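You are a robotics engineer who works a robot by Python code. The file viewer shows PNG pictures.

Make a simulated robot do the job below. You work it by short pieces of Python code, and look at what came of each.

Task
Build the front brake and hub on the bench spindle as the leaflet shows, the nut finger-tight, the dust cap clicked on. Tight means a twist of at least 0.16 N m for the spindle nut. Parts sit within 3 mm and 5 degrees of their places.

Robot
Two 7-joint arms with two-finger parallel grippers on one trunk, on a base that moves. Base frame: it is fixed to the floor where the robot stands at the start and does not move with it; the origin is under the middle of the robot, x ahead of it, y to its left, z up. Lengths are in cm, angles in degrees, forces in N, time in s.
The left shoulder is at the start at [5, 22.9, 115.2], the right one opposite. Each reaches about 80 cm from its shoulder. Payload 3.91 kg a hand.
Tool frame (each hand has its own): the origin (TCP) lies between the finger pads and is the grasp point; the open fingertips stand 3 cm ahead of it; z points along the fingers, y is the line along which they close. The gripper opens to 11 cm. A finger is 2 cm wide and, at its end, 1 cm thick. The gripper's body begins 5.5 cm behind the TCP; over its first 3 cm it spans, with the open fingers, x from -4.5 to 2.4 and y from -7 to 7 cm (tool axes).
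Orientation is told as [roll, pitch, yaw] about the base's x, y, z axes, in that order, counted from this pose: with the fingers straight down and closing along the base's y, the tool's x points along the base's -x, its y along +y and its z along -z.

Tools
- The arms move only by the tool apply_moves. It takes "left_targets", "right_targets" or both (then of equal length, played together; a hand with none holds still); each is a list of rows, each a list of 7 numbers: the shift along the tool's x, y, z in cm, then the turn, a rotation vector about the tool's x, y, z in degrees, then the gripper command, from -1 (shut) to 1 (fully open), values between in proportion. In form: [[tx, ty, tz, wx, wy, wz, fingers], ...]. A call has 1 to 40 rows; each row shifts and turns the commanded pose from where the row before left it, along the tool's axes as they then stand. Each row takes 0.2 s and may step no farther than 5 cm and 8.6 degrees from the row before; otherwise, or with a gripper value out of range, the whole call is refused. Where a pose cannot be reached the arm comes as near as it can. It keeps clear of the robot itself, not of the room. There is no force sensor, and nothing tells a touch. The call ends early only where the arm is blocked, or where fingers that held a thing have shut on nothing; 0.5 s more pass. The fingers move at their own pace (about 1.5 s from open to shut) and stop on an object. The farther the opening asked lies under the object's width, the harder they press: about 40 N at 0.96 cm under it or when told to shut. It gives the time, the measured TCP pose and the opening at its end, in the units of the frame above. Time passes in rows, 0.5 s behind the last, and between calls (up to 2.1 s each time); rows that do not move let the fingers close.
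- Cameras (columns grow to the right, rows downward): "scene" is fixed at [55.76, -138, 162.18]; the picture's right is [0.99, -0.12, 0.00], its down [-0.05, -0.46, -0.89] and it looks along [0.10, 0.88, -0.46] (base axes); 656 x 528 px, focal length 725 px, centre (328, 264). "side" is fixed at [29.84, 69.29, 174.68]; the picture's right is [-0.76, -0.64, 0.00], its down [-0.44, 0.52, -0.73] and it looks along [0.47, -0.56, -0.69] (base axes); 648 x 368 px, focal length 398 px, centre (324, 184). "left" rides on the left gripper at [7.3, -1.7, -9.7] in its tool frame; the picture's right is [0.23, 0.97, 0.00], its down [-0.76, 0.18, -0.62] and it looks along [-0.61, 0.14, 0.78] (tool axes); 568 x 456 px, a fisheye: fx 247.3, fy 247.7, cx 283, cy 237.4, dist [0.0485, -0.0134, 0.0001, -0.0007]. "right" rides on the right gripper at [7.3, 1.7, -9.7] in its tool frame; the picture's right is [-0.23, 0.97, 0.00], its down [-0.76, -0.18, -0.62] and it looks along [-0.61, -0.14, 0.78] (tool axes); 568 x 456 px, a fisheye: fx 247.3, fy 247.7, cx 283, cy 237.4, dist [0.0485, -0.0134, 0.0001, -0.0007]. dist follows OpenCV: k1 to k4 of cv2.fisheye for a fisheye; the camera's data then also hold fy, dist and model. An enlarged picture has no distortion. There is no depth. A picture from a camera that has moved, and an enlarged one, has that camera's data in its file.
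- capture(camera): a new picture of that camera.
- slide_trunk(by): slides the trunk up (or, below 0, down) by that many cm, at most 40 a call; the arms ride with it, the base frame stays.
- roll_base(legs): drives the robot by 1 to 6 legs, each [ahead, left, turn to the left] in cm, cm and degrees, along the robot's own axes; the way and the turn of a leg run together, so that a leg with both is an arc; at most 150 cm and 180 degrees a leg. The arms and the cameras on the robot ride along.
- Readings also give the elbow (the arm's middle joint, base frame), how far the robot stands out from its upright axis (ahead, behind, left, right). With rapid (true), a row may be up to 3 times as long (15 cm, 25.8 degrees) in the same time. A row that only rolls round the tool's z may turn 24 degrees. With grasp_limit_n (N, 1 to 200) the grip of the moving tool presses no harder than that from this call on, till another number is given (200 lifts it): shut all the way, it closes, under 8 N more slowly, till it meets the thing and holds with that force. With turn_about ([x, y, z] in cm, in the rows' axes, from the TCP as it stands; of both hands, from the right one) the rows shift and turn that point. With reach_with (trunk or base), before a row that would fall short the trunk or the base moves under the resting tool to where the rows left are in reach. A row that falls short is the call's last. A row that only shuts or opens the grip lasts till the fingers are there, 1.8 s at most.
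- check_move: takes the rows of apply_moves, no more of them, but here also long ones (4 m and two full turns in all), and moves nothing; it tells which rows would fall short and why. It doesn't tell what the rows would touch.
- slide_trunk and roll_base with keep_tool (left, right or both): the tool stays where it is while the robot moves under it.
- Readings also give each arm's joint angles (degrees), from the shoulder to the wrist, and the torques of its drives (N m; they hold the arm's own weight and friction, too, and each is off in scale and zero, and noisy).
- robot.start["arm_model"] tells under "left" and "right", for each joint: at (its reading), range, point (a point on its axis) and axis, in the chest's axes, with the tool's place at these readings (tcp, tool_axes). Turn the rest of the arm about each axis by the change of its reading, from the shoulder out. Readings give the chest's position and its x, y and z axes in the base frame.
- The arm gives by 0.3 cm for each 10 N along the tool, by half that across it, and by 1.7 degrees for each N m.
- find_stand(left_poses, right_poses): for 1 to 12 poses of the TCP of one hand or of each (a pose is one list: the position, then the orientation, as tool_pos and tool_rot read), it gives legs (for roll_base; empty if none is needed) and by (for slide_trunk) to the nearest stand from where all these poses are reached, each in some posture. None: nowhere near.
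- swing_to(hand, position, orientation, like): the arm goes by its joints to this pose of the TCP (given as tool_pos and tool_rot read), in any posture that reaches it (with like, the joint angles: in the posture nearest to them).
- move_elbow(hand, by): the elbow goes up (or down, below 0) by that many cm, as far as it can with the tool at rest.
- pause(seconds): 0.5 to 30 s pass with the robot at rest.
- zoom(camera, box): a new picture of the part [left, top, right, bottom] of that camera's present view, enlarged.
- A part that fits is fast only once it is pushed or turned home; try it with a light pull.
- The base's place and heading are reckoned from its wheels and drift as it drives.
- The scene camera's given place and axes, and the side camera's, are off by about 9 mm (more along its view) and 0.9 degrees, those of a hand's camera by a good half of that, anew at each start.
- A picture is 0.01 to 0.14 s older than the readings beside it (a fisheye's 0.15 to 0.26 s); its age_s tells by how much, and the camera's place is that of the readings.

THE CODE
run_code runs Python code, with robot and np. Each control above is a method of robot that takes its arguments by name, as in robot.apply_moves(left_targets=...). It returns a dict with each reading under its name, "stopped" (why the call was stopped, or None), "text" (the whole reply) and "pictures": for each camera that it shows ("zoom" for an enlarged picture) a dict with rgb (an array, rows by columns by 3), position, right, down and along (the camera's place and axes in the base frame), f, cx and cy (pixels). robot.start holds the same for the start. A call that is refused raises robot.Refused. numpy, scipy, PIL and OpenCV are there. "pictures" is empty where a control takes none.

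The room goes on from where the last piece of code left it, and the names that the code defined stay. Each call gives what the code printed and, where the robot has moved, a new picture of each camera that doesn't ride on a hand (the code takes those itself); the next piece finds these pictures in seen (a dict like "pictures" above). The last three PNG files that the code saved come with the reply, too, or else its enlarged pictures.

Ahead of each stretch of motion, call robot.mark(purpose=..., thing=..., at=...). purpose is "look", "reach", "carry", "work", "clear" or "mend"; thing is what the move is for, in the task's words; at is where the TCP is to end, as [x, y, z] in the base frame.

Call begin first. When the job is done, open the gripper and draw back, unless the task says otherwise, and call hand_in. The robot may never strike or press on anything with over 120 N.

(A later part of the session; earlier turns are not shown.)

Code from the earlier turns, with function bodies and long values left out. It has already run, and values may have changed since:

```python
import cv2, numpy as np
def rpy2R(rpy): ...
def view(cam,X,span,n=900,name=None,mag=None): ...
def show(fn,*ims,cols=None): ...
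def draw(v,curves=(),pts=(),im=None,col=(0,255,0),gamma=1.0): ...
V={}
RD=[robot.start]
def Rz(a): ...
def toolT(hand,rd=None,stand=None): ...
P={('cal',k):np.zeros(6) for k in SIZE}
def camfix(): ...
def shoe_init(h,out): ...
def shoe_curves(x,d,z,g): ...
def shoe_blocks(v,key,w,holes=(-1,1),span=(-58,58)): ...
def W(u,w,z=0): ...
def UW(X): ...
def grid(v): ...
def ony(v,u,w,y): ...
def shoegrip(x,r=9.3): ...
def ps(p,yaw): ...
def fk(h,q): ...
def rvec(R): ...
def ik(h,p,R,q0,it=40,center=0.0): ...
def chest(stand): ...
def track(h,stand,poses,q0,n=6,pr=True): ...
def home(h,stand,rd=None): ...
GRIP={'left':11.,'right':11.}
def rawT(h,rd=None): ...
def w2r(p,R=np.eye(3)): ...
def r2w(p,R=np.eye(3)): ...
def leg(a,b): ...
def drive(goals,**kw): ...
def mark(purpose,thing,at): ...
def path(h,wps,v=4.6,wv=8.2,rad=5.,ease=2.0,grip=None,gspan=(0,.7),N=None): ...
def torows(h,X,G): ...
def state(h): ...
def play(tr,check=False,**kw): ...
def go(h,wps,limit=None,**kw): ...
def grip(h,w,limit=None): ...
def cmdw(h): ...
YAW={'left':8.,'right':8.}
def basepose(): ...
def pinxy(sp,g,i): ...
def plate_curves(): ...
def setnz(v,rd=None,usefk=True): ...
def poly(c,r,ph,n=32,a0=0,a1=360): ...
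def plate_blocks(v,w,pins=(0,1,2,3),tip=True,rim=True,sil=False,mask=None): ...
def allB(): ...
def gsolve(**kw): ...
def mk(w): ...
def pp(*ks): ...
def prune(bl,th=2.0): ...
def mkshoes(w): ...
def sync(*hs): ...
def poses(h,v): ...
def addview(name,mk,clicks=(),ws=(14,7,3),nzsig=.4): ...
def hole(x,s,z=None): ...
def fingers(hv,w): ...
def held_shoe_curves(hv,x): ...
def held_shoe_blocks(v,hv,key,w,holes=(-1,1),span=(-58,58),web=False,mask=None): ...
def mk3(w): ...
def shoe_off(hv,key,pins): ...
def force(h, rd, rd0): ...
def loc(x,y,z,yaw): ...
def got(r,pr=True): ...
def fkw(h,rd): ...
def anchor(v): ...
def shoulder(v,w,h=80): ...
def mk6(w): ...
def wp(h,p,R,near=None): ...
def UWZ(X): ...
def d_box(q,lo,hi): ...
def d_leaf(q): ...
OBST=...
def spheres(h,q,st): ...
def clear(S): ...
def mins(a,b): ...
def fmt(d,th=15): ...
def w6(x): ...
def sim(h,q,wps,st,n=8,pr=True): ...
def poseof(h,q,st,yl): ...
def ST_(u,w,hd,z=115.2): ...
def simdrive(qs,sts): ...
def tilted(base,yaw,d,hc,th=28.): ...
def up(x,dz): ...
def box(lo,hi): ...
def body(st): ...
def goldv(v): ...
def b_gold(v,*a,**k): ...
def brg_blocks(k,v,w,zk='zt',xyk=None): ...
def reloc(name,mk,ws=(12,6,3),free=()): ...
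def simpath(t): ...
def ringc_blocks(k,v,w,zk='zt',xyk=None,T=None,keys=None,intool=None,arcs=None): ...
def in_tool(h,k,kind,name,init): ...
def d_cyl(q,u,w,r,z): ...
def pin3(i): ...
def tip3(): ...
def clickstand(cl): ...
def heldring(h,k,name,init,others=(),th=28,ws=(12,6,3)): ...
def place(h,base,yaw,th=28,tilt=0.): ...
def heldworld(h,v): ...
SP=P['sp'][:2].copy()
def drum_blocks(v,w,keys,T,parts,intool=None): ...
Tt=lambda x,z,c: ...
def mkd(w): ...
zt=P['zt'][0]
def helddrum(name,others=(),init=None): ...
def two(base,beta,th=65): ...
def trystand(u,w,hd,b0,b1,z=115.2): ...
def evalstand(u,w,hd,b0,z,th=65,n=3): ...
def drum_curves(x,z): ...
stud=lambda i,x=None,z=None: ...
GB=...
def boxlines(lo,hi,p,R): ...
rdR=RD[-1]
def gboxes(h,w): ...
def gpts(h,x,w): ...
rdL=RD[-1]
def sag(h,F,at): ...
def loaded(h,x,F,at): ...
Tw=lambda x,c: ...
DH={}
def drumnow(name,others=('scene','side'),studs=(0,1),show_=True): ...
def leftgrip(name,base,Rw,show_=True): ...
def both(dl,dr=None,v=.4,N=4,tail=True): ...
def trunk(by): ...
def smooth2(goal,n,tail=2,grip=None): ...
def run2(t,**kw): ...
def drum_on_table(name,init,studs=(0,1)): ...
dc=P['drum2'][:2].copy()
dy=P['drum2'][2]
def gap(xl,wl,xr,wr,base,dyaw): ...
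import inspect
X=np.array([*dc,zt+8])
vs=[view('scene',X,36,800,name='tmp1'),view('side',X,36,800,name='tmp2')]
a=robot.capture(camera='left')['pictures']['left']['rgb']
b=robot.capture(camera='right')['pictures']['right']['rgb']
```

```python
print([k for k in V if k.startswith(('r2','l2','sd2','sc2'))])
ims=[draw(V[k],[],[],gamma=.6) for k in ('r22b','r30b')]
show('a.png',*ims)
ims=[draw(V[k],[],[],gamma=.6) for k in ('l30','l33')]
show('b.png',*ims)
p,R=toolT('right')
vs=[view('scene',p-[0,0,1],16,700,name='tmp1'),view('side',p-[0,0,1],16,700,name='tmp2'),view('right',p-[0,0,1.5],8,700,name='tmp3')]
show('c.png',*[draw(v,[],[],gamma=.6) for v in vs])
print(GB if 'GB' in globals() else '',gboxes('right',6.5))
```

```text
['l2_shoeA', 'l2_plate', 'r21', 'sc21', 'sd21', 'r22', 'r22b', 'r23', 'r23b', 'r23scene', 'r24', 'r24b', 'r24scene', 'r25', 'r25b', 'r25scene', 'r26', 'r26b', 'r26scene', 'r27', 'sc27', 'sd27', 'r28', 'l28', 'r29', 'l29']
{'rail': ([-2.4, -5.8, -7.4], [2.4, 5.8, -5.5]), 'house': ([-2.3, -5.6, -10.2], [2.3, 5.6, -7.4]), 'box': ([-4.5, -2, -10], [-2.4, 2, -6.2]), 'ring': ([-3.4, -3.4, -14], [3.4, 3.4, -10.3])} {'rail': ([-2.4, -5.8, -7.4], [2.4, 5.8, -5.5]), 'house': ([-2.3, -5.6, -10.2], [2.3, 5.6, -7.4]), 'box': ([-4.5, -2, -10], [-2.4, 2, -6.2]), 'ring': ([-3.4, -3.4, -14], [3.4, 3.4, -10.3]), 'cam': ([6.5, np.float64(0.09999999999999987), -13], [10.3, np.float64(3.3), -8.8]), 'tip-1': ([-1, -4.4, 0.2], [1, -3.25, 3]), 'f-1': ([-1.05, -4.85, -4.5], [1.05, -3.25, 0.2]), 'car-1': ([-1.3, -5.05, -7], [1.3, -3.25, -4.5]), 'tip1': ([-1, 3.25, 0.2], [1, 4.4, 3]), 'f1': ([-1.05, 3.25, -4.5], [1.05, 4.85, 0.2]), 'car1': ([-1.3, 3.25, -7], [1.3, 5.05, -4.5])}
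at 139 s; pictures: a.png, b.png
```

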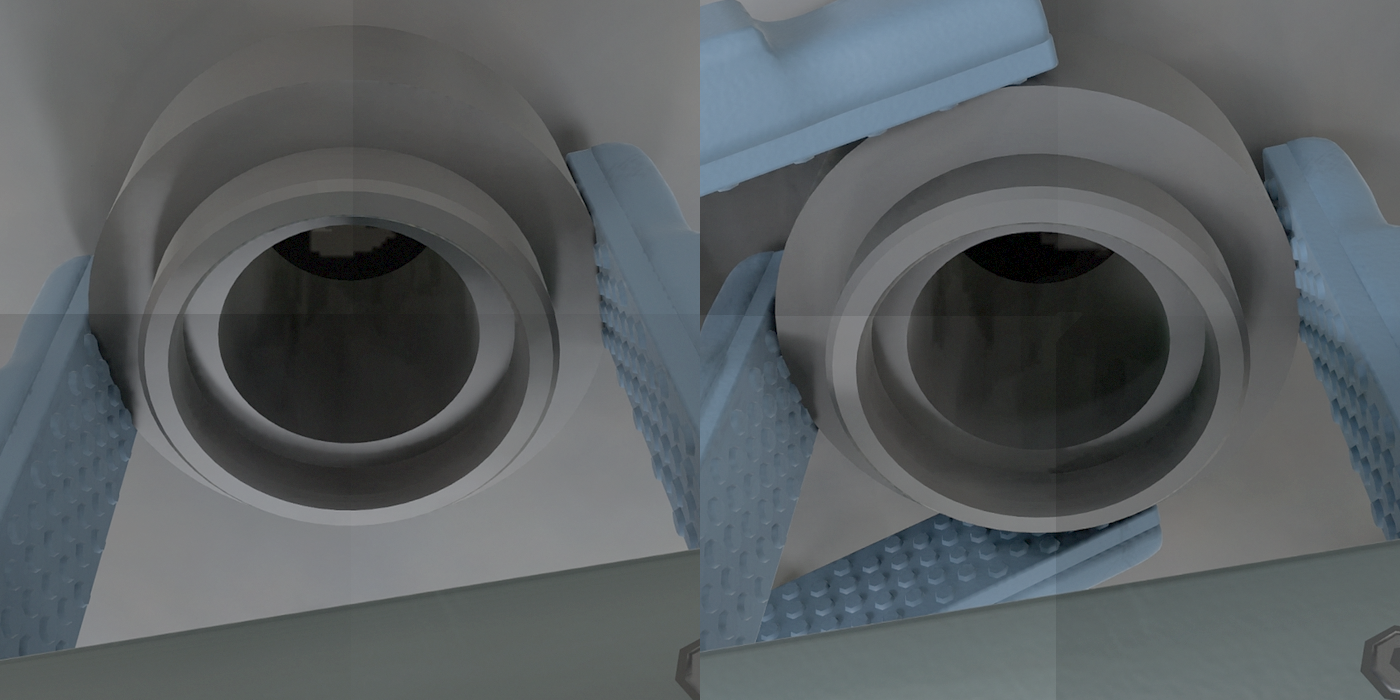

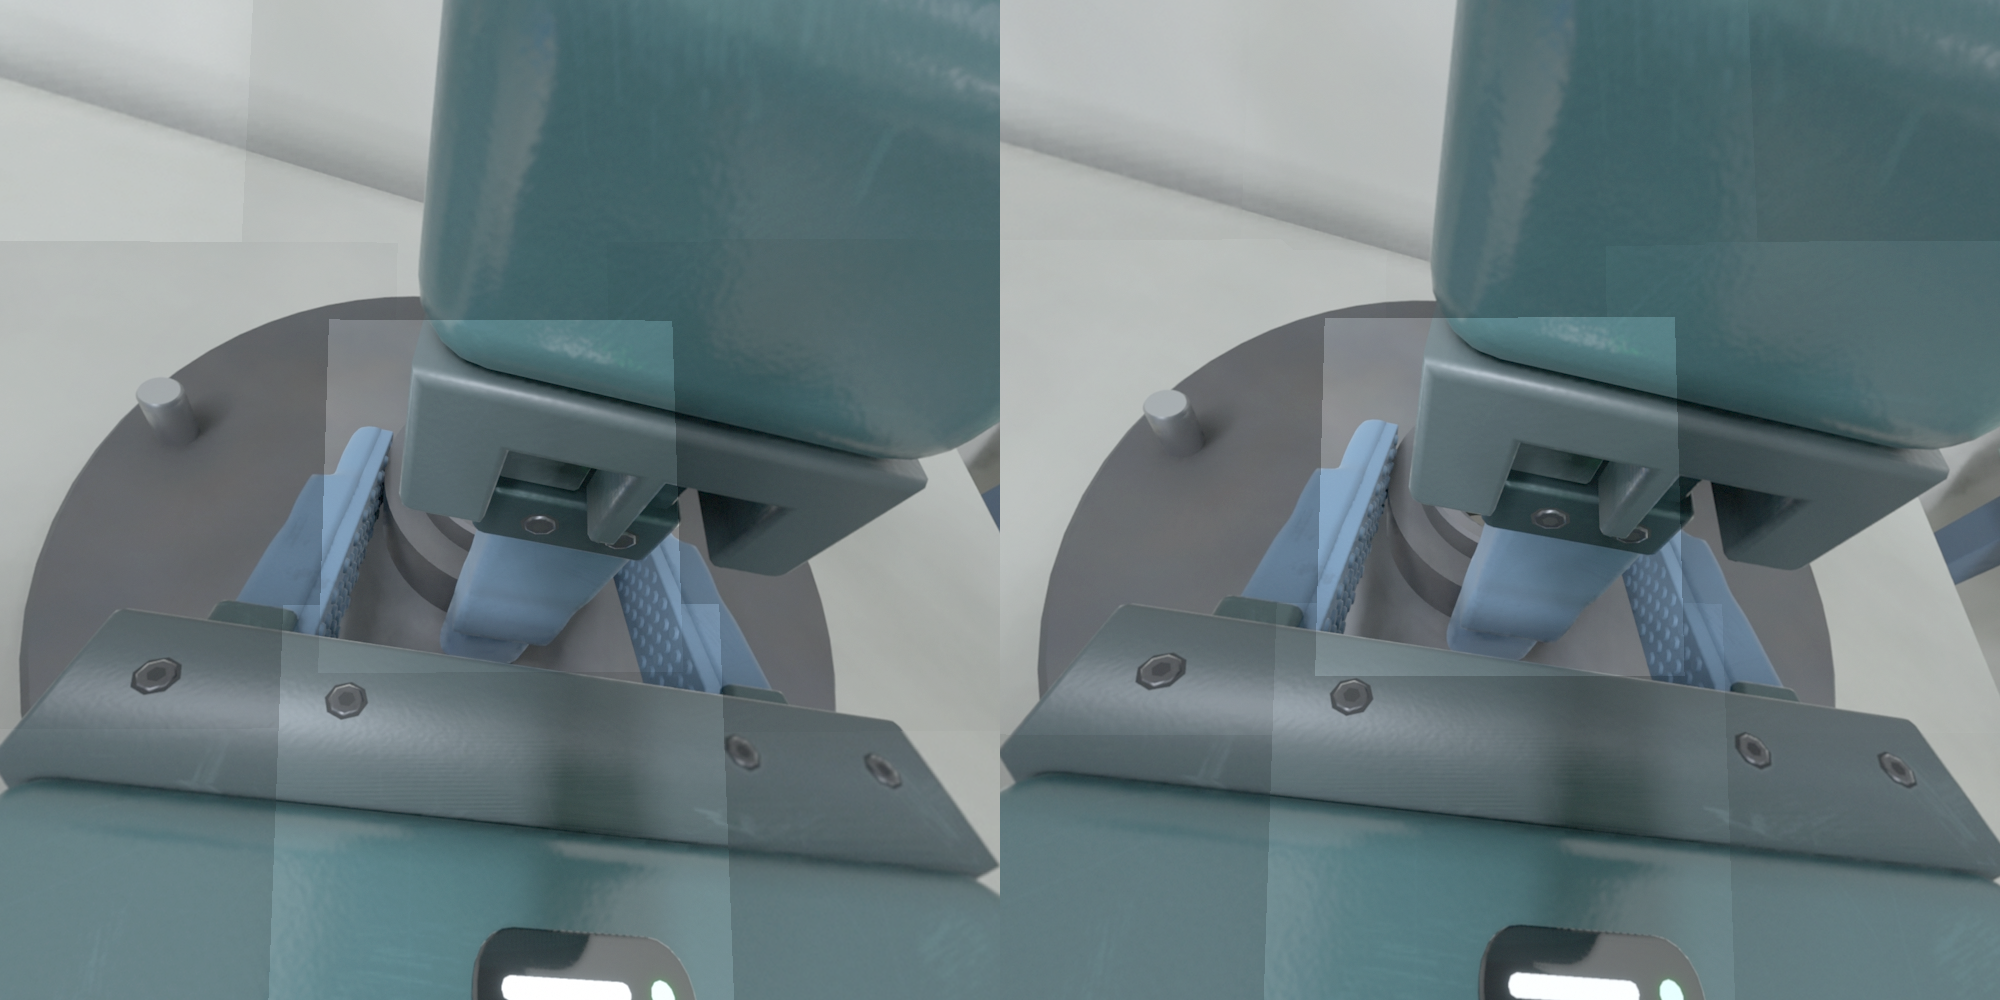

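```python
sync()
print(cmdw('left'),cmdw('right'),dc,dy,YAW,GRIP)
gR=w6([*dc,zt+8.85,dy-90]);gL=w6(tilted([*dc,zt+5.8],dy+162,-0.9,.05,69));print(gR,gL)
back=np.r_[Rz(dy+162)@[1,0,0],0,0,0]
base0=np.array([*dc,zt])
L0,R0=cmdw('left'),cmdw('right')
def ss(s): s=np.clip(s,0,1);return s*s*(3-2*s)
n=np.arange(1,15)
preL=gL+back*1.2+[0,0,.7,0,0,0]
XL=L0+np.outer(np.minimum(n,1),[0,0,.6,0,0,0]);XR=R0+np.outer(np.minimum(n,1),[0,0,.6,0,0,0])
dL=preL-XL[0];dR=gR-XR[0];mz=np.array([0,0,1,0,0,0])
XL=XL+np.outer(ss((n-2)/6),dL*(1-mz))+np.outer(ss((n-6)/6),dL*mz);XR=XR+np.outer(ss((n-2)/6),dR*(1-mz))+np.outer(ss((n-6)/6),dR*mz)
wact=np.clip(2+(n-1)*1.45,2,8.1)
for i in range(len(n)): print(i,XL[i].round(1),XR[i].round(1),gap(XL[i],wact[i],XR[i],wact[i],base0,dy))
print(gap(gL,8.1,gR,6.5,base0,dy),gap(gL,6.5,gR,6.5,base0,dy))
print([np.hypot(*(c[:,:2]-SP[:2]).T).max().round(2) for c in plate_curves()],[c[:,2].mean().round(2) for c in plate_curves()])
```

```text
[ 84.592 -46.68   94.922 174.303  -0.693  70.283] [ 86.327 -46.841  96.665 -95.147   1.288   0.613] [ 86.611 -46.599] 5.216384364369294 {'left': 175.14907622830611, 'right': -95.91506697295631} {'left': 0.0, 'right': 0.0}
[ 86.611 -46.599  92.898 -84.784   0.      0.   ] [ 85.107 -46.258  91.907 167.216   0.     69.   ]
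0 [ 84.6 -46.7  95.5 174.3  -0.7  70.3] [ 86.3 -46.8  97.3 -95.1   1.3   0.6] [(3.07, 'box', 'stud'), (3.95, 'box', 'top'), (0.0, 'f-1', 'tip-1'), (0.0, 'tip-1', 'tip-1'), (0.0, 'tip-1', 'tip1')]
1 [ 84.6 -46.7  95.5 174.3  -0.7  70.3] [ 86.3 -46.8  97.3 -95.1   1.3   0.6] [(3.07, 'box', 'stud'), (3.95, 'box', 'top'), (0.67, 'f-1', 'f-1'), (0.68, 'f1', 'f-1'), (0.7, 'f-1', 'tip-1')]
2 [ 84.5 -46.6  95.5 173.8  -0.6  70.2] [ 86.3 -46.8  97.3 -94.4   1.2   0.6] [(3.0, 'box', 'stud'), (3.96, 'box', 'top'), (1.0, 'cam', 'house'), (1.3, 'f1', 'f-1'), (1.36, 'f1', 'tip-1')]
3 [ 84.4 -46.5  95.5 172.5  -0.5  70. ] [ 86.4 -46.8  97.3 -92.5   1.    0.5] [(2.84, 'box', 'stud'), (4.0, 'box', 'top'), (1.06, 'cam', 'house'), (1.46, 'rail', 'f-1'), (1.72, 'f1', 'f-1')]
4 [ 84.3 -46.3  95.5 170.8  -0.3  69.6] [ 86.5 -46.7  97.3 -90.    0.6   0.3] [(2.67, 'box', 'stud'), (4.06, 'box', 'top'), (0.94, 'rail', 'f-1'), (1.15, 'cam', 'house'), (1.95, 'cam', 'rail')]
5 [ 84.1 -46.2  95.5 169.1  -0.2  69.3] [ 86.5 -46.7  97.3 -87.5   0.3   0.2] [(2.55, 'box', 'stud'), (4.11, 'rail', 'stud'), (1.03, 'rail', 'f-1'), (1.28, 'cam', 'house'), (1.7, 'f1', 'f-1')]
6 [ 84.  -46.   95.3 167.7  -0.1  69.1] [ 86.6 -46.6  96.9 -85.6   0.1   0. ] [(2.29, 'box', 'stud'), (3.91, 'rail', 'stud'), (1.23, 'rail', 'f-1'), (1.42, 'f1', 'f-1'), (1.44, 'cam', 'house')]
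7 [ 83.9 -46.   94.8 167.2   0.   69. ] [ 86.6 -46.6  96.1 -84.8   0.    0. ] [(1.76, 'box', 'stud'), (3.38, 'rail', 'stud'), (1.31, 'f1', 'f-1'), (1.33, 'rail', 'f-1'), (1.49, 'f1', 'tip-1')]
8 [ 83.9 -46.   94.1 167.2   0.   69. ] [ 86.6 -46.6  95.1 -84.8   0.    0. ] [(1.13, 'box', 'stud'), (2.68, 'rail', 'stud'), (1.31, 'f1', 'f-1'), (1.33, 'rail', 'f-1'), (1.49, 'f1', 'tip-1')]
9 [ 83.9 -46.   93.4 167.2   0.   69. ] [ 86.6 -46.6  94.  -84.8   0.    0. ] [(0.67, 'box', 'stud'), (1.99, 'rail', 'stud'), (1.31, 'f1', 'f-1'), (1.33, 'rail', 'f-1'), (1.42, 'rail', 'car-1')]
10 [ 83.9 -46.   92.8 167.2   0.   69. ] [ 86.6 -46.6  93.2 -84.8   0.    0. ] [(0.6, 'box', 'stud'), (1.47, 'box', 'top'), (1.26, 'rail', 'car-1'), (1.31, 'f1', 'f-1'), (1.33, 'rail', 'f-1')]
11 [ 83.9 -46.   92.6 167.2   0.   69. ] [ 86.6 -46.6  92.9 -84.8   0.    0. ] [(0.59, 'box', 'stud'), (1.25, 'box', 'top'), (1.2, 'rail', 'car-1'), (1.31, 'f1', 'f-1'), (1.33, 'rail', 'f-1')]
12 [ 83.9 -46.   92.6 167.2   0.   69. ] [ 86.6 -46.6  92.9 -84.8   0.    0. ] [(0.59, 'box', 'stud'), (1.25, 'box', 'top'), (1.2, 'rail', 'car-1'), (1.31, 'f1', 'f-1'), (1.33, 'rail', 'f-1')]
13 [ 83.9 -46.   92.6 167.2   0.   69. ] [ 86.6 -46.6  92.9 -84.8   0.    0. ] [(0.59, 'box', 'stud'), (1.25, 'box', 'top'), (1.2, 'rail', 'car-1'), (1.31, 'f1', 'f-1'), (1.33, 'rail', 'f-1')]
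[(0.47, 'box', 'top'), (0.57, 'box', 'stud'), (0.6, 'cam', 'house'), (0.89, 'rail', 'f-1'), (1.42, 'rail', 'car-1')] [(0.47, 'box', 'top'), (0.57, 'box', 'stud'), (0.6, 'cam', 'house'), (0.75, 'f1', 'f-1'), (0.89, 'rail', 'f-1')]
[np.float64(13.5), np.float64(2.0), np.float64(2.0), np.float64(0.6), np.float64(9.2), np.float64(9.0), np.float64(9.21), np.float64(9.01), np.float64(9.2), np.float64(9.0), np.float64(9.21), np.float64(9.01)] [np.float64(89.43), np.float64(89.43), np.float64(90.83), np.float64(101.13), np.float64(89.43), np.float64(92.43), np.float64(89.43), np.float64(92.43), np.float64(89.43), np.float64(92.43), np.float64(89.43), np.float64(92.43)]
at 139 s; pictures: none, as the robot has not moved
```

```python
G=np.where(n>1,8.1,0.)
t={'left':(XL,G),'right':(XR,G)}
print(play(t,check=True))
mark('mend','drum',gR[:3])
r=play(t)
print(force('left',RD[-1],rdL),force('right',RD[-1],rdR),RD[-1]['time'])
DH['Rl']=rpy2R([0,0,gR[3]]).T@Rz(dy);DH.pop('last',None)
base,Rw,vs,bl=drumnow('r40');print(base,dc,zt)
b=leftgrip('l40',base,Rw)
```

```text
14 rows: every row is in reach
True
left at [ 83.67 -46.15  92.49] [ -0.3  68.6 167.5] off cmd [-0.26 -0.16 -0.12] [0.19 0.37 0.56] w 8.06 q [105.0, -3.9, -127.8, 90.8, -155.6, 61.6, 122.1] tq [15.62, 0.59, 4.81, -1.32, -0.58, 0.62, -0.01] chest z 110.35
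right at [ 86.3  -46.57  92.69] [  0.    0.1 -85.9] off cmd [-0.31  0.03 -0.21] [ 0.1   0.01 -1.12] w 8.09 q [95.0, 11.7, -98.1, 52.6, -81.7, 87.3, -52.6] tq [16.18, -0.15, 4.84, -0.02, -0.03, 0.04, -0.03] chest z 110.35
[ 3.  -1.3 -1.8] [ 0.2  0.4 -0.6] 144.5
r40 held [ 0.037  0.189  8.709 -0.221  0.034  0.972] [23, 24, 60, 60, 26, 49, 33, 59] nz [-0.02 -0.08  0.1   0.   -0.01 -0.  ]
  base [ 11.53 -35.79  84.02] tilt [-0.02  0.12] stud yaw 5.1
  boss centre in left tool [-0.35 -0.07  3.23]
[ 86.637 -46.62   84.025] [ 86.611 -46.599] 84.04814412227563
l40 shift [ 0.11  0.02  0.07 -0.14  0.11  0.59] edges [24, 30]
  boss centre in left tool (seen) [-0.51 -0.08  3.27] pitch [  0.2  68.6 168.5] stud px [145.372 427.548]
at 145 s; pictures: scene, side, a.png, b.png
```

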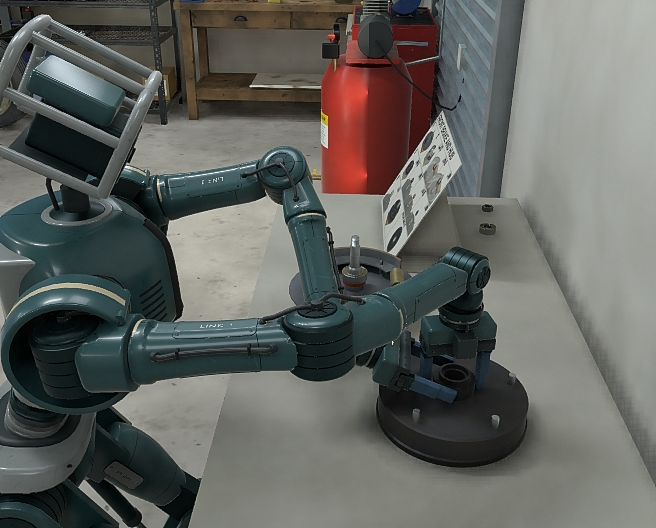

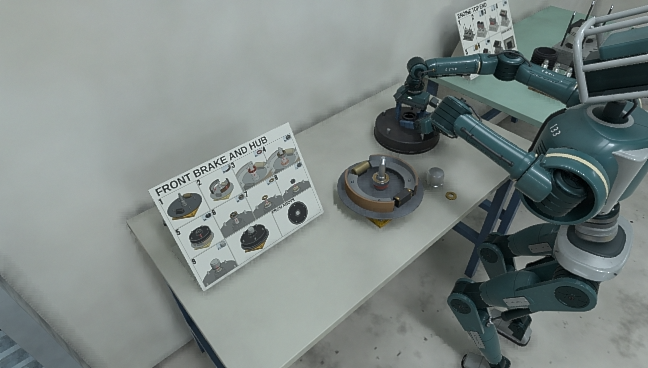

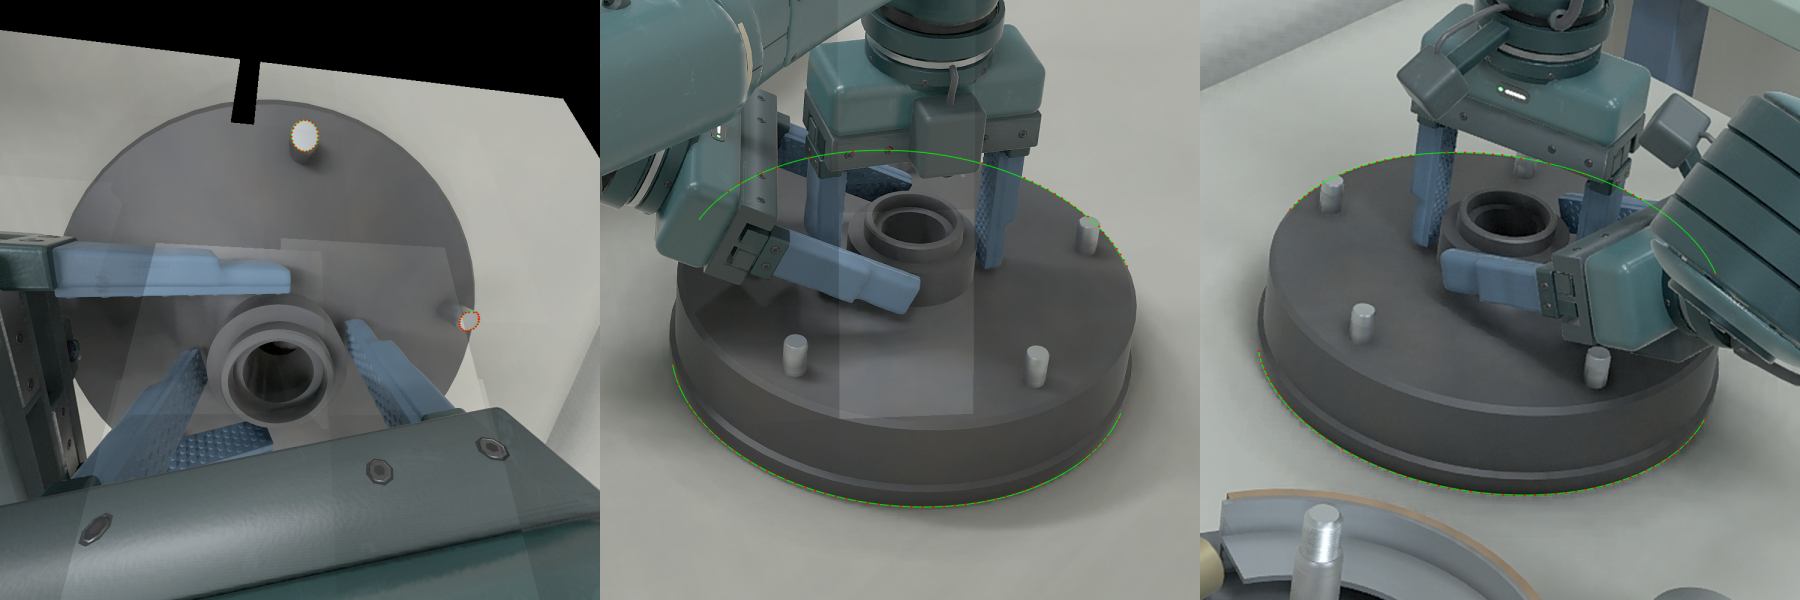

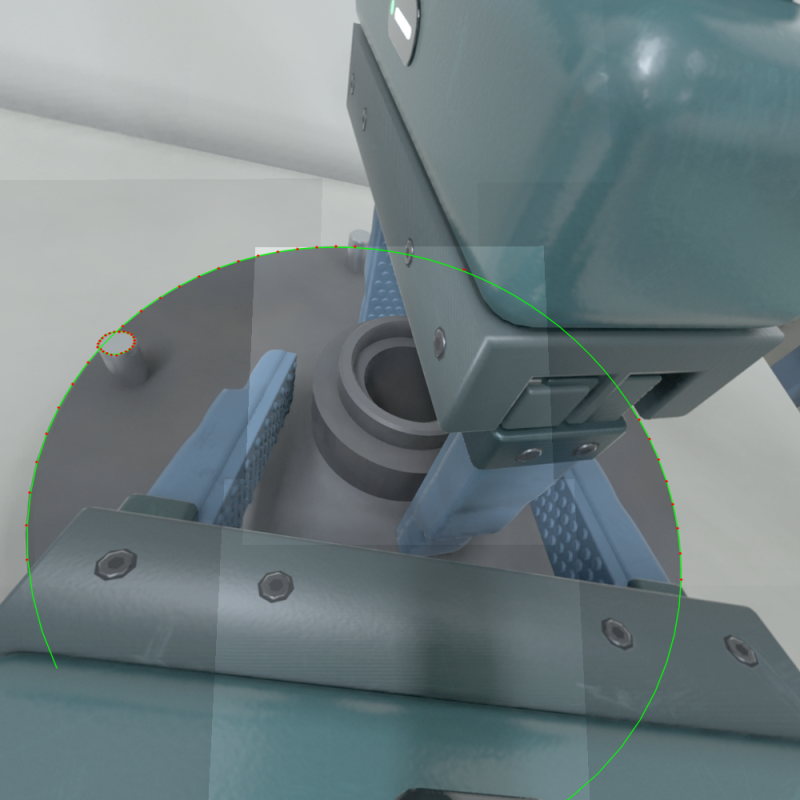

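```python
n=np.arange(1,11)
L0,R0=cmdw('left'),cmdw('right')
gL2=gL+[0.03,0,0,-.4,0,0];gR2=R0+[0.05,0,0,.5,0,0]
t={'left':(L0+np.outer(ss((n-3)/5),gL2-L0),np.full(len(n),8.1)),'right':(R0+np.outer(ss(n/2),gR2-R0),np.where(n>1,0,8.1))}
print(play(t,check=True))
mark('reach','drum',gL2[:3])
r=play(t,grasp_limit_n=100)
print(force('left',RD[-1],rdL),force('right',RD[-1],rdR),RD[-1]['time'])
base,Rw,vs,bl=drumnow('r41');print(base,dc,zt)
b=leftgrip('l41',base,Rw)
```

```text
10 rows: every row is in reach
True
left at [ 84.92 -46.28  91.83] [ -0.1  68.6 167.3] off cmd [-0.22 -0.02 -0.08] [0.12 0.38 0.58] w 8.06 q [103.6, -4.3, -128.0, 87.5, -156.2, 59.2, 121.2] tq [16.13, 0.89, 4.84, -1.4, -0.56, 0.68, -0.01] chest z 110.37
right at [ 86.6  -46.72  92.7 ] [  0.1   0.  -85.2] off cmd [-0.06 -0.12 -0.2 ] [ 0.01 -0.1  -0.92] w 6.45 q [95.0, 11.4, -98.0, 52.1, -81.8, 87.3, -53.6] tq [15.15, -0.87, 4.35, 0.74, 0.64, 1.01, 0.0] chest z 110.37
[ 3.3 -1.9 -2.5] [ 6.2  0.9 -0.6] 147.3
r41 held [ 0.005 -0.015  8.626 -0.224  0.138  0.275] [22, 24, 60, 60, 24, 56, 34, 59] nz [ 0.01  0.   -0.01 -0.   -0.02  0.  ]
  base [ 11.51 -35.79  84.04] tilt [-0.01  0.11] stud yaw 5.1
  boss centre in left tool [-0.27 -0.12  1.94]
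[ 86.619 -46.616  84.036] [ 86.611 -46.599] 84.04814412227563
l41 shift [ 0.14 -0.06  0.03 -0.11  0.01  0.44] edges [23, 31]
  boss centre in left tool (seen) [-0.4  -0.12  1.86] pitch [  0.2  68.6 168. ] stud px [128.207 428.295]
at 147 s; pictures: scene, side, a.png, b.png
```

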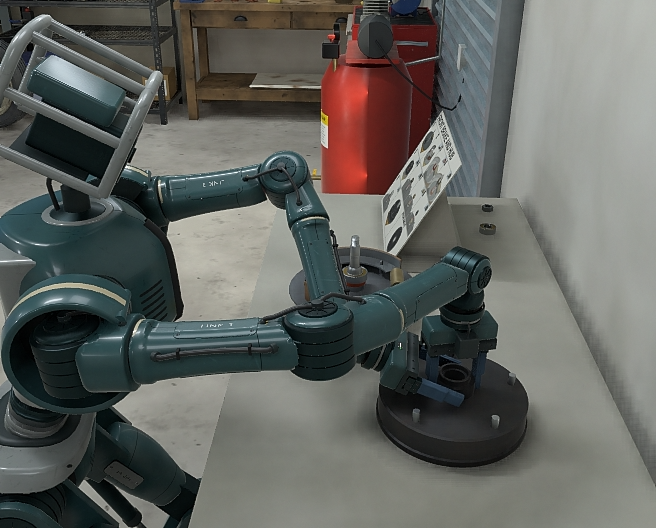

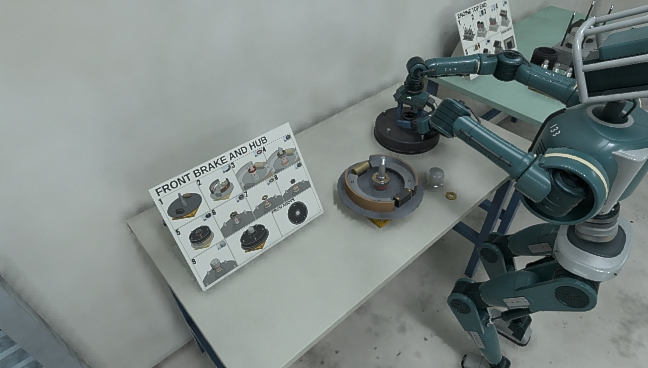

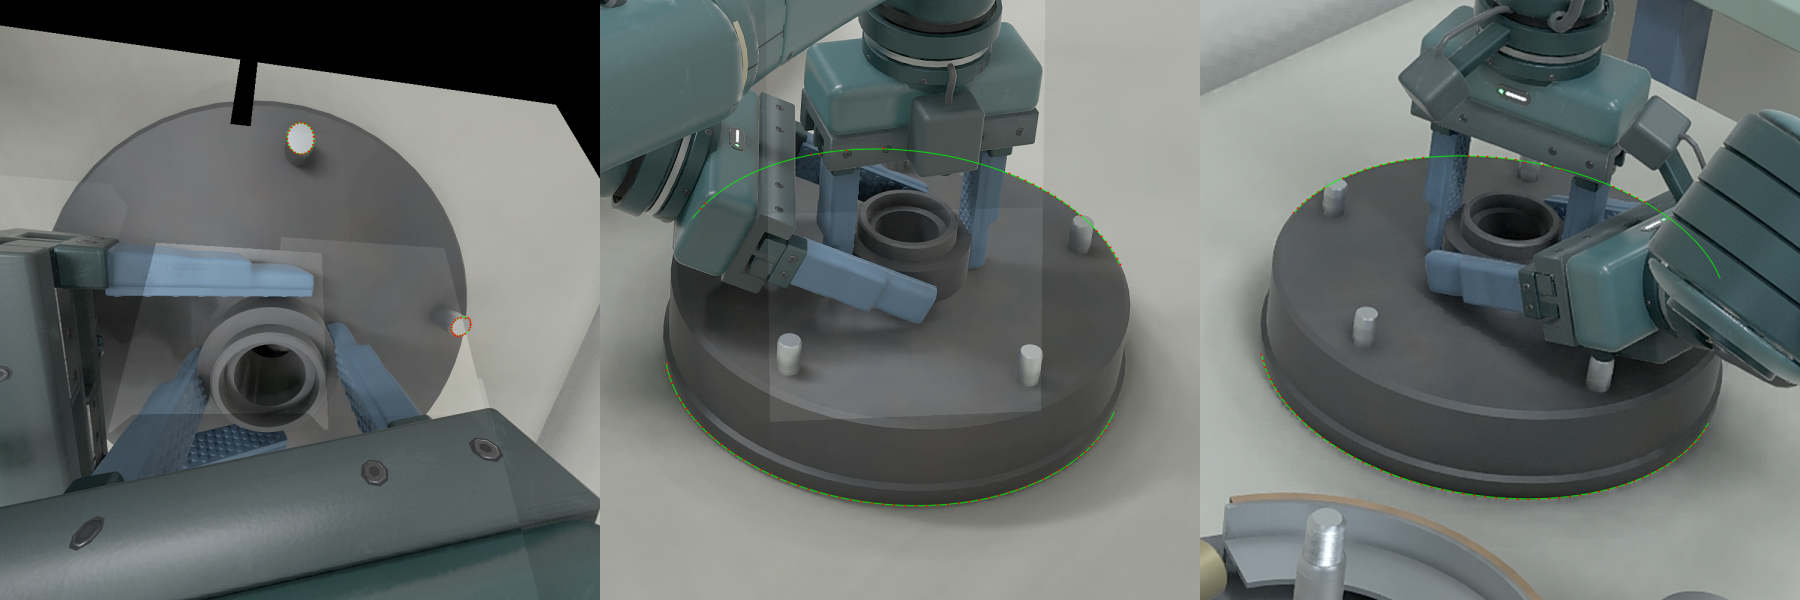

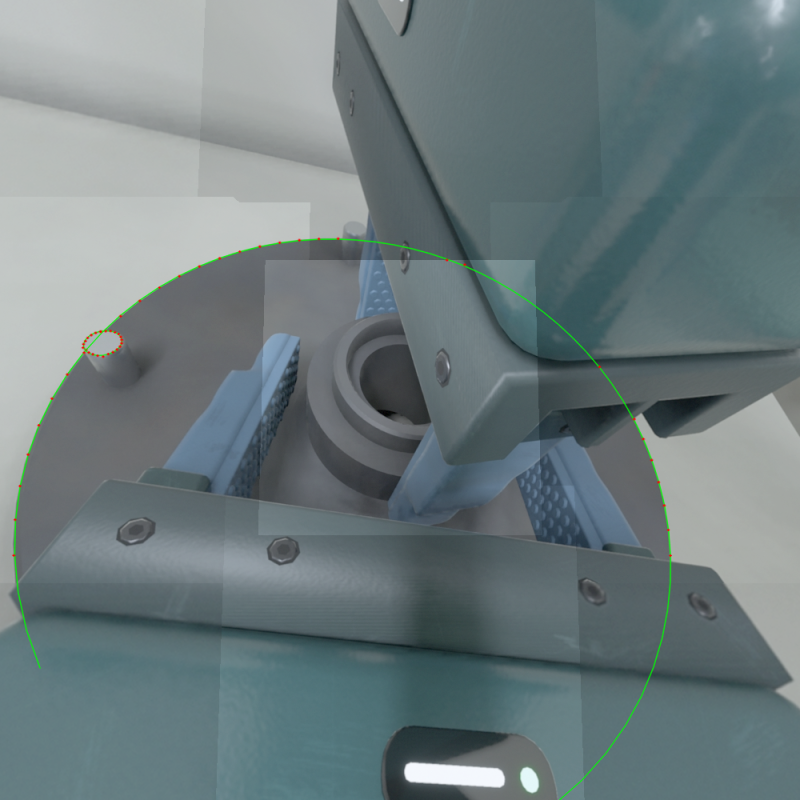

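```python
rdL=RD[-1];rdR=RD[-2]
L0,R0=cmdw('left'),cmdw('right')
yl=rpy2R([L0[4],L0[5],L0[3]])[:,1]
t={'left':(np.array([L0+np.r_[-.12*yl,-.4,0,0]]*2),np.array([8.1,0])),'right':(np.array([R0+[.15,0,0,0,0,0]]*2),np.zeros(2))}
mark('reach','drum',gL2[:3])
r=play(t,grasp_limit_n=100)
print(force('left',RD[-1],rdL),force('right',RD[-1],rdR),RD[-1]['time'])
base,Rw,vs,bl=drumnow('r42',show_=False);b=leftgrip('l42',base,Rw,False)
if RD[-1]['left_grip_width']<6.55:
    mark('carry','drum',R0[:3]+[0,0,1])
    both([0,0,1.0],v=.2)
    base,Rw,vs,bl=drumnow('r43');b=leftgrip('l43',base,Rw,False)
```

```text
left at [ 84.91 -46.26  91.92] [  0.   68.6 167.3] off cmd [-0.26 -0.12  0.01] [0.09 0.39 0.88] w 6.45 q [104.3, -4.6, -129.0, 87.6, -156.0, 58.7, 122.3] tq [15.58, 1.71, 3.28, -2.1, -0.25, 1.1, -0.02] chest z 110.23
right at [ 86.6  -46.72  92.7 ] [  0.1   0.  -85.2] off cmd [-0.21 -0.12 -0.2 ] [ 0.01 -0.1  -0.92] w 6.45 q [95.0, 11.3, -98.0, 51.8, -81.7, 87.4, -53.7] tq [15.91, 0.93, 4.01, -0.79, -0.22, 0.62, -0.07] chest z 110.23
[-1.7 -2.1  1.5] [1.5 2.8 0.1] 148.7
r42 held [ 0.002 -0.013  8.625 -0.242  0.124  0.279] [23, 24, 60, 60, 27, 57, 35, 58] nz [-0.    0.   -0.03 -0.   -0.03  0.  ]
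  base [ 11.51 -35.79  84.03] tilt [-0.    0.11] stud yaw 5.1
  boss centre in left tool [-0.29  0.08  1.91]
l42 shift [ 0.06 -0.08  0.03 -0.2  -0.01  0.37] edges [24, 30]
  boss centre in left tool (seen) [-0.36 -0.01  1.92] pitch [  0.5  68.7 168.1] stud px [124.796 429.503]
9 rows: every row is in reach
left at [ 85.09 -46.33  91.86] [  0.   67.6 167.2] off cmd [-0.07 -0.19 -1.05] [0.32 1.36 0.78] w 6.45 q [104.8, -4.4, -128.5, 87.9, -154.7, 58.2, 121.2] tq [32.01, 2.59, 12.34, -8.27, -3.71, 3.39, -0.1] chest z 110.31
right at [ 86.79 -46.57  92.76] [  0.    0.  -85.1] off cmd [-0.02  0.03 -1.14] [ 0.    0.   -0.82] w 6.45 q [95.3, 11.5, -98.0, 52.2, -81.7, 87.6, -53.5] tq [24.8, 0.07, 8.82, -2.29, -0.07, 0.17, -0.15] chest z 110.31
F [ -0.1  -0.6 -28.6] [ -0.2   0.8 -16. ]
r43 held [ 0.013  0.001  8.637 -0.129  0.003  0.232] [24, 24, 60, 60, 26, 56, 37, 59] nz [ 0.05 -0.02 -0.06 -0.01 -0.03  0.  ]
  base [ 11.64 -35.83  84.04] tilt [0.01 0.09] stud yaw 5.1
  boss centre in left tool [-0.16 -0.03  2.17]
l43 shift [ 0.16 -0.01  0.05 -0.15 -0.11  0.47] edges [24, 30]
  boss centre in left tool (seen) [-0.37 -0.02  1.93] pitch [  0.3  67.7 167.9] stud px [136.7   423.818]
at 151 s; pictures: scene, side, a.png
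```

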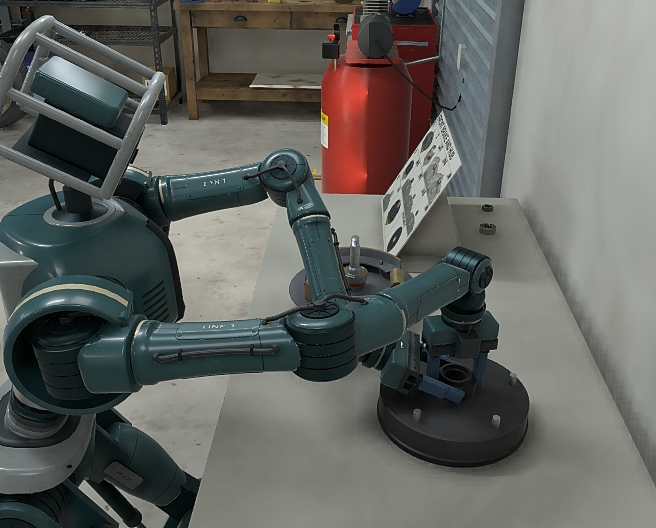

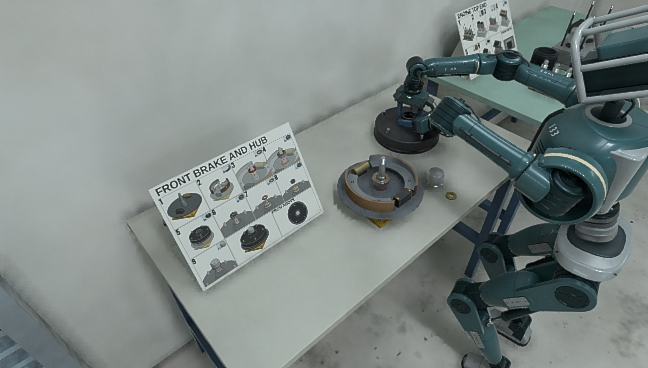

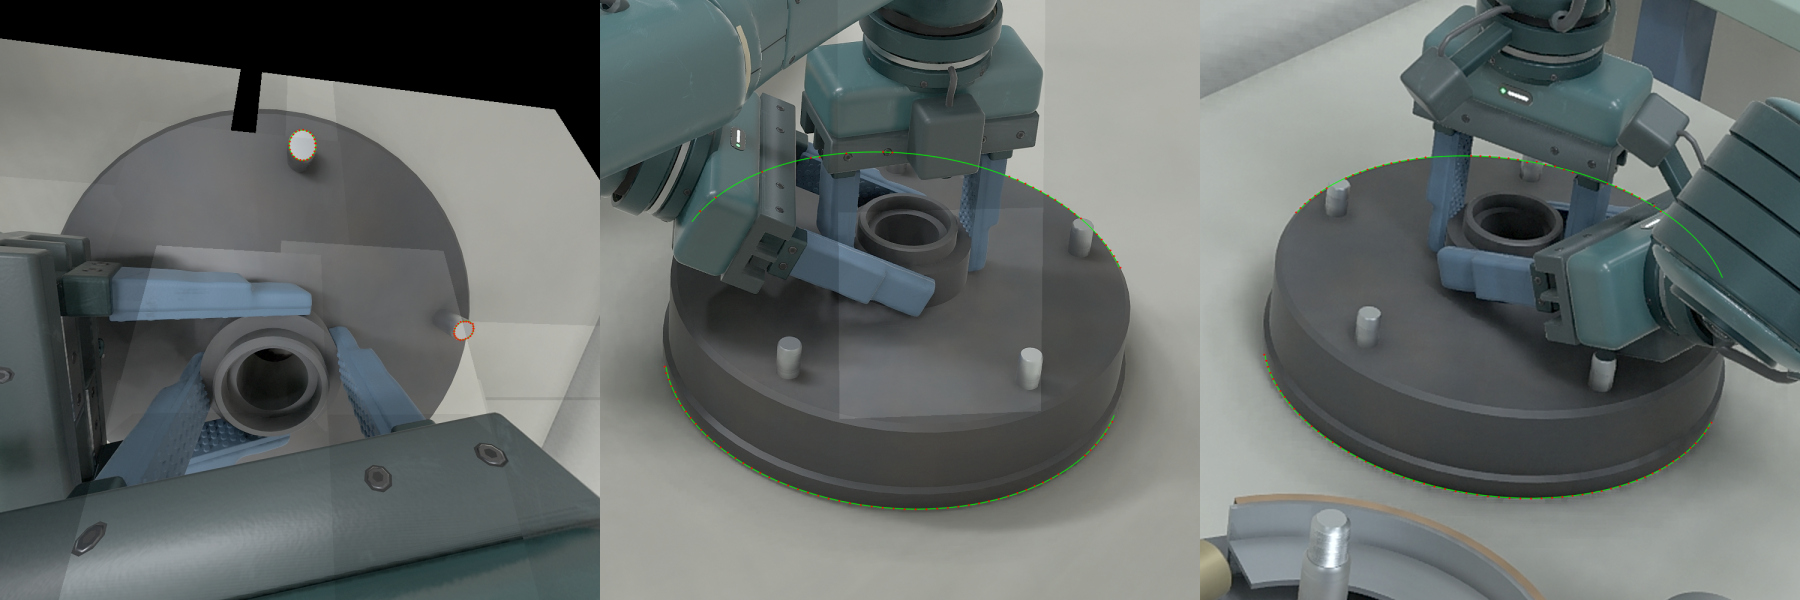

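```python
n=np.arange(1,12)
L0,R0=cmdw('left'),cmdw('right');ez=np.array([0,0,1,0,0,0.])
t={'left':(L0+np.outer(.05*ss(n/5)+.6*ss((n-3)/6),ez),np.zeros(len(n))),'right':(R0+np.outer(.72*ss(n/5)+.6*ss((n-3)/6),ez),np.zeros(len(n)))}
run2(t)
base,Rw,vs,bl=drumnow('r44');b=leftgrip('l44',base,Rw,False)
```

```text
11 rows: every row is in reach
left at [ 85.29 -46.35  92.7 ] [  0.1  67.1 167.3] off cmd [ 0.13 -0.21 -0.86] [0.4  1.86 0.79] w 6.45 q [105.8, -3.9, -127.7, 88.2, -153.3, 57.7, 120.0] tq [29.98, 3.28, 11.16, -8.25, -3.68, 3.27, 0.01] chest z 110.3
right at [ 86.97 -46.8   93.37] [ -0.2   0.  -85.1] off cmd [ 0.16 -0.2  -1.85] [-0.02  0.2  -0.82] w 6.45 q [95.9, 11.2, -97.6, 51.5, -81.5, 88.6, -53.9] tq [32.0, 0.05, 12.11, -1.44, 0.19, 0.46, -0.03] chest z 110.3
F [ -2.8  -0.4 -25. ] [  2.1   0.4 -29.8] 152.9
r44 held [ 0.019  0.     8.644 -0.107  0.003  0.195] [24, 24, 60, 60, 25, 56, 38, 53] nz [ 0.11 -0.02 -0.04  0.01  0.03 -0.  ]
  base [ 11.77 -35.83  84.73] tilt [0.29 0.07] stud yaw 5.1
  boss centre in left tool [-0.22 -0.02  2.23]
l44 shift [ 0.2   0.01  0.02 -0.14  0.02  0.34] edges [24, 29]
  boss centre in left tool (seen) [-0.37 -0.01  1.94] pitch [  0.6  67.1 168.1] stud px [139.409 429.779]
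at 153 s; pictures: scene, side, a.png
```

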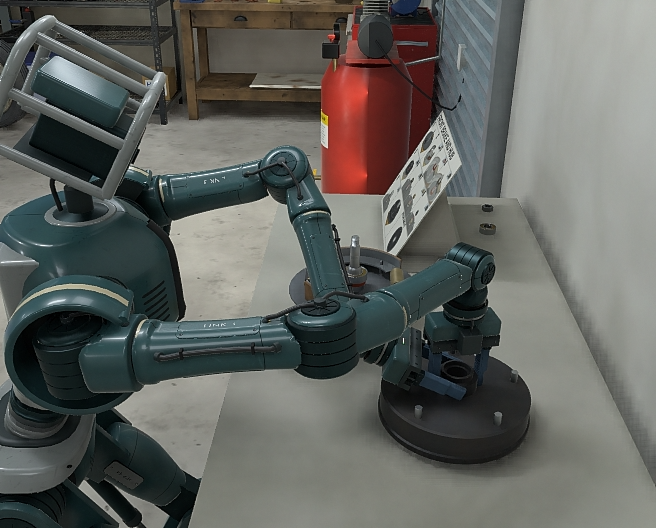

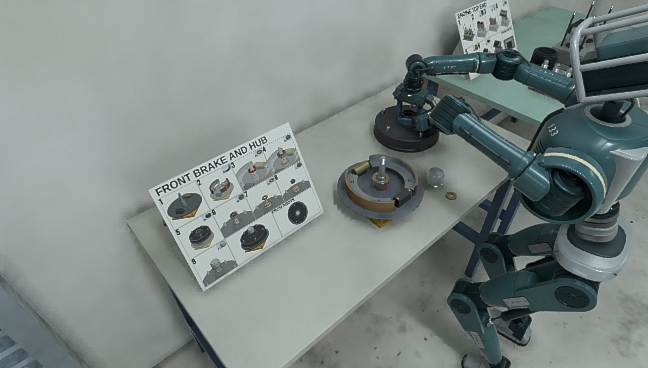

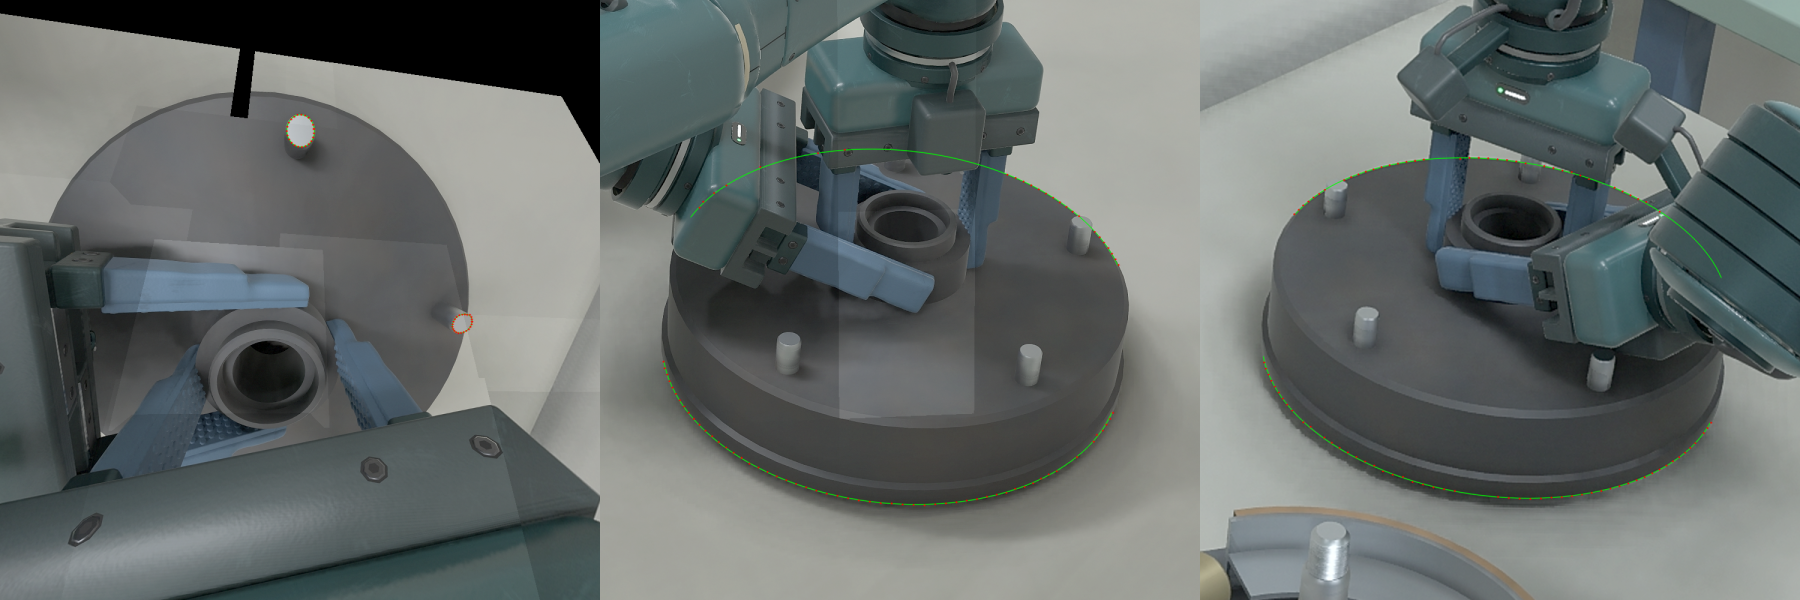

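```python
b0=basepose();print(b0,UW(b0[:2]),RD[-1]['chest position'],RD[-1]['trunk travel left (down, up)'])
L0,R0=cmdw('left'),cmdw('right')
for d in ([0,0,18],[-4,0,18],[-4,4,18],[-6,6,18],[-3,8,18]):
    t=smooth2({'left':L0+np.r_[d,0,0,0],'right':R0+np.r_[d,0,0,0]},20,0);print(d,play(t,check=True));simpath(t)
print(OBST.keys() if isinstance(OBST,dict) else OBST)
```

```text
[ 26.962 -38.544   1.136] [-43.316 -34.786] [25.87, -38.5, 110.3] [-32.3, 18.0]
20 rows: every row is in reach
[0, 0, 18] True
left 20 rows q [ 127.    2. -118.   91. -130.   52.  102.] err 0.00 marg 9 {'table': 7.2, 'plate': 12.2, 'cap': 10.5}
right 20 rows q [113.  -1. -93.  24. -77. 109. -68.] err 0.00 marg 6 {'table': 8.8}
arms apart 0.1
20 rows: every row is in reach
[-4, 0, 18] True
left 20 rows q [ 129.    3. -116.   99. -130.   58.  106.] err 0.00 marg 9 {'table': 7.2, 'plate': 12.2, 'cap': 10.5}
right 20 rows q [114.  11. -91.  50. -74. 107. -53.] err 0.00 marg 8 {'table': 8.8}
arms apart 0.1
20 rows: every row is in reach
[-4, 4, 18] True
left 20 rows q [ 131.   10. -118.  105. -132.   56.  107.] err 0.00 marg 9 {'table': 7.2, 'plate': 12.2, 'cap': 10.4}
right 20 rows q [114.   4. -91.  44. -74. 107. -52.] err 0.00 marg 8 {'table': 8.8}
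arms apart 0.1
20 rows: every row is in reach
[-6, 6, 18] True
left 20 rows q [ 133.   13. -119.  112. -134.   58.  109.] err 0.00 marg 9 {'table': 7.2, 'plate': 12.2, 'cap': 10.4}
right 20 rows q [114.   4. -90.  50. -72. 107. -46.] err 0.00 marg 8 {'table': 8.8}
arms apart 0.1
20 rows: every row is in reach
[-3, 8, 18] True
left 20 rows q [ 133.   16. -122.  108. -135.   52.  107.] err 0.00 marg 9 {'table': 7.2, 'plate': 12.2, 'cap': 10.4}
right 20 rows q [113.  -8. -92.  26. -75. 108. -58.] err 0.00 marg 7 {'table': 8.8}
arms apart 0.1
dict_keys(['wall', 'door', 'leaf', 'table', 'spindle', 'plate', 'tleg', 'cap'])
at 153 s; pictures: scene, side
```

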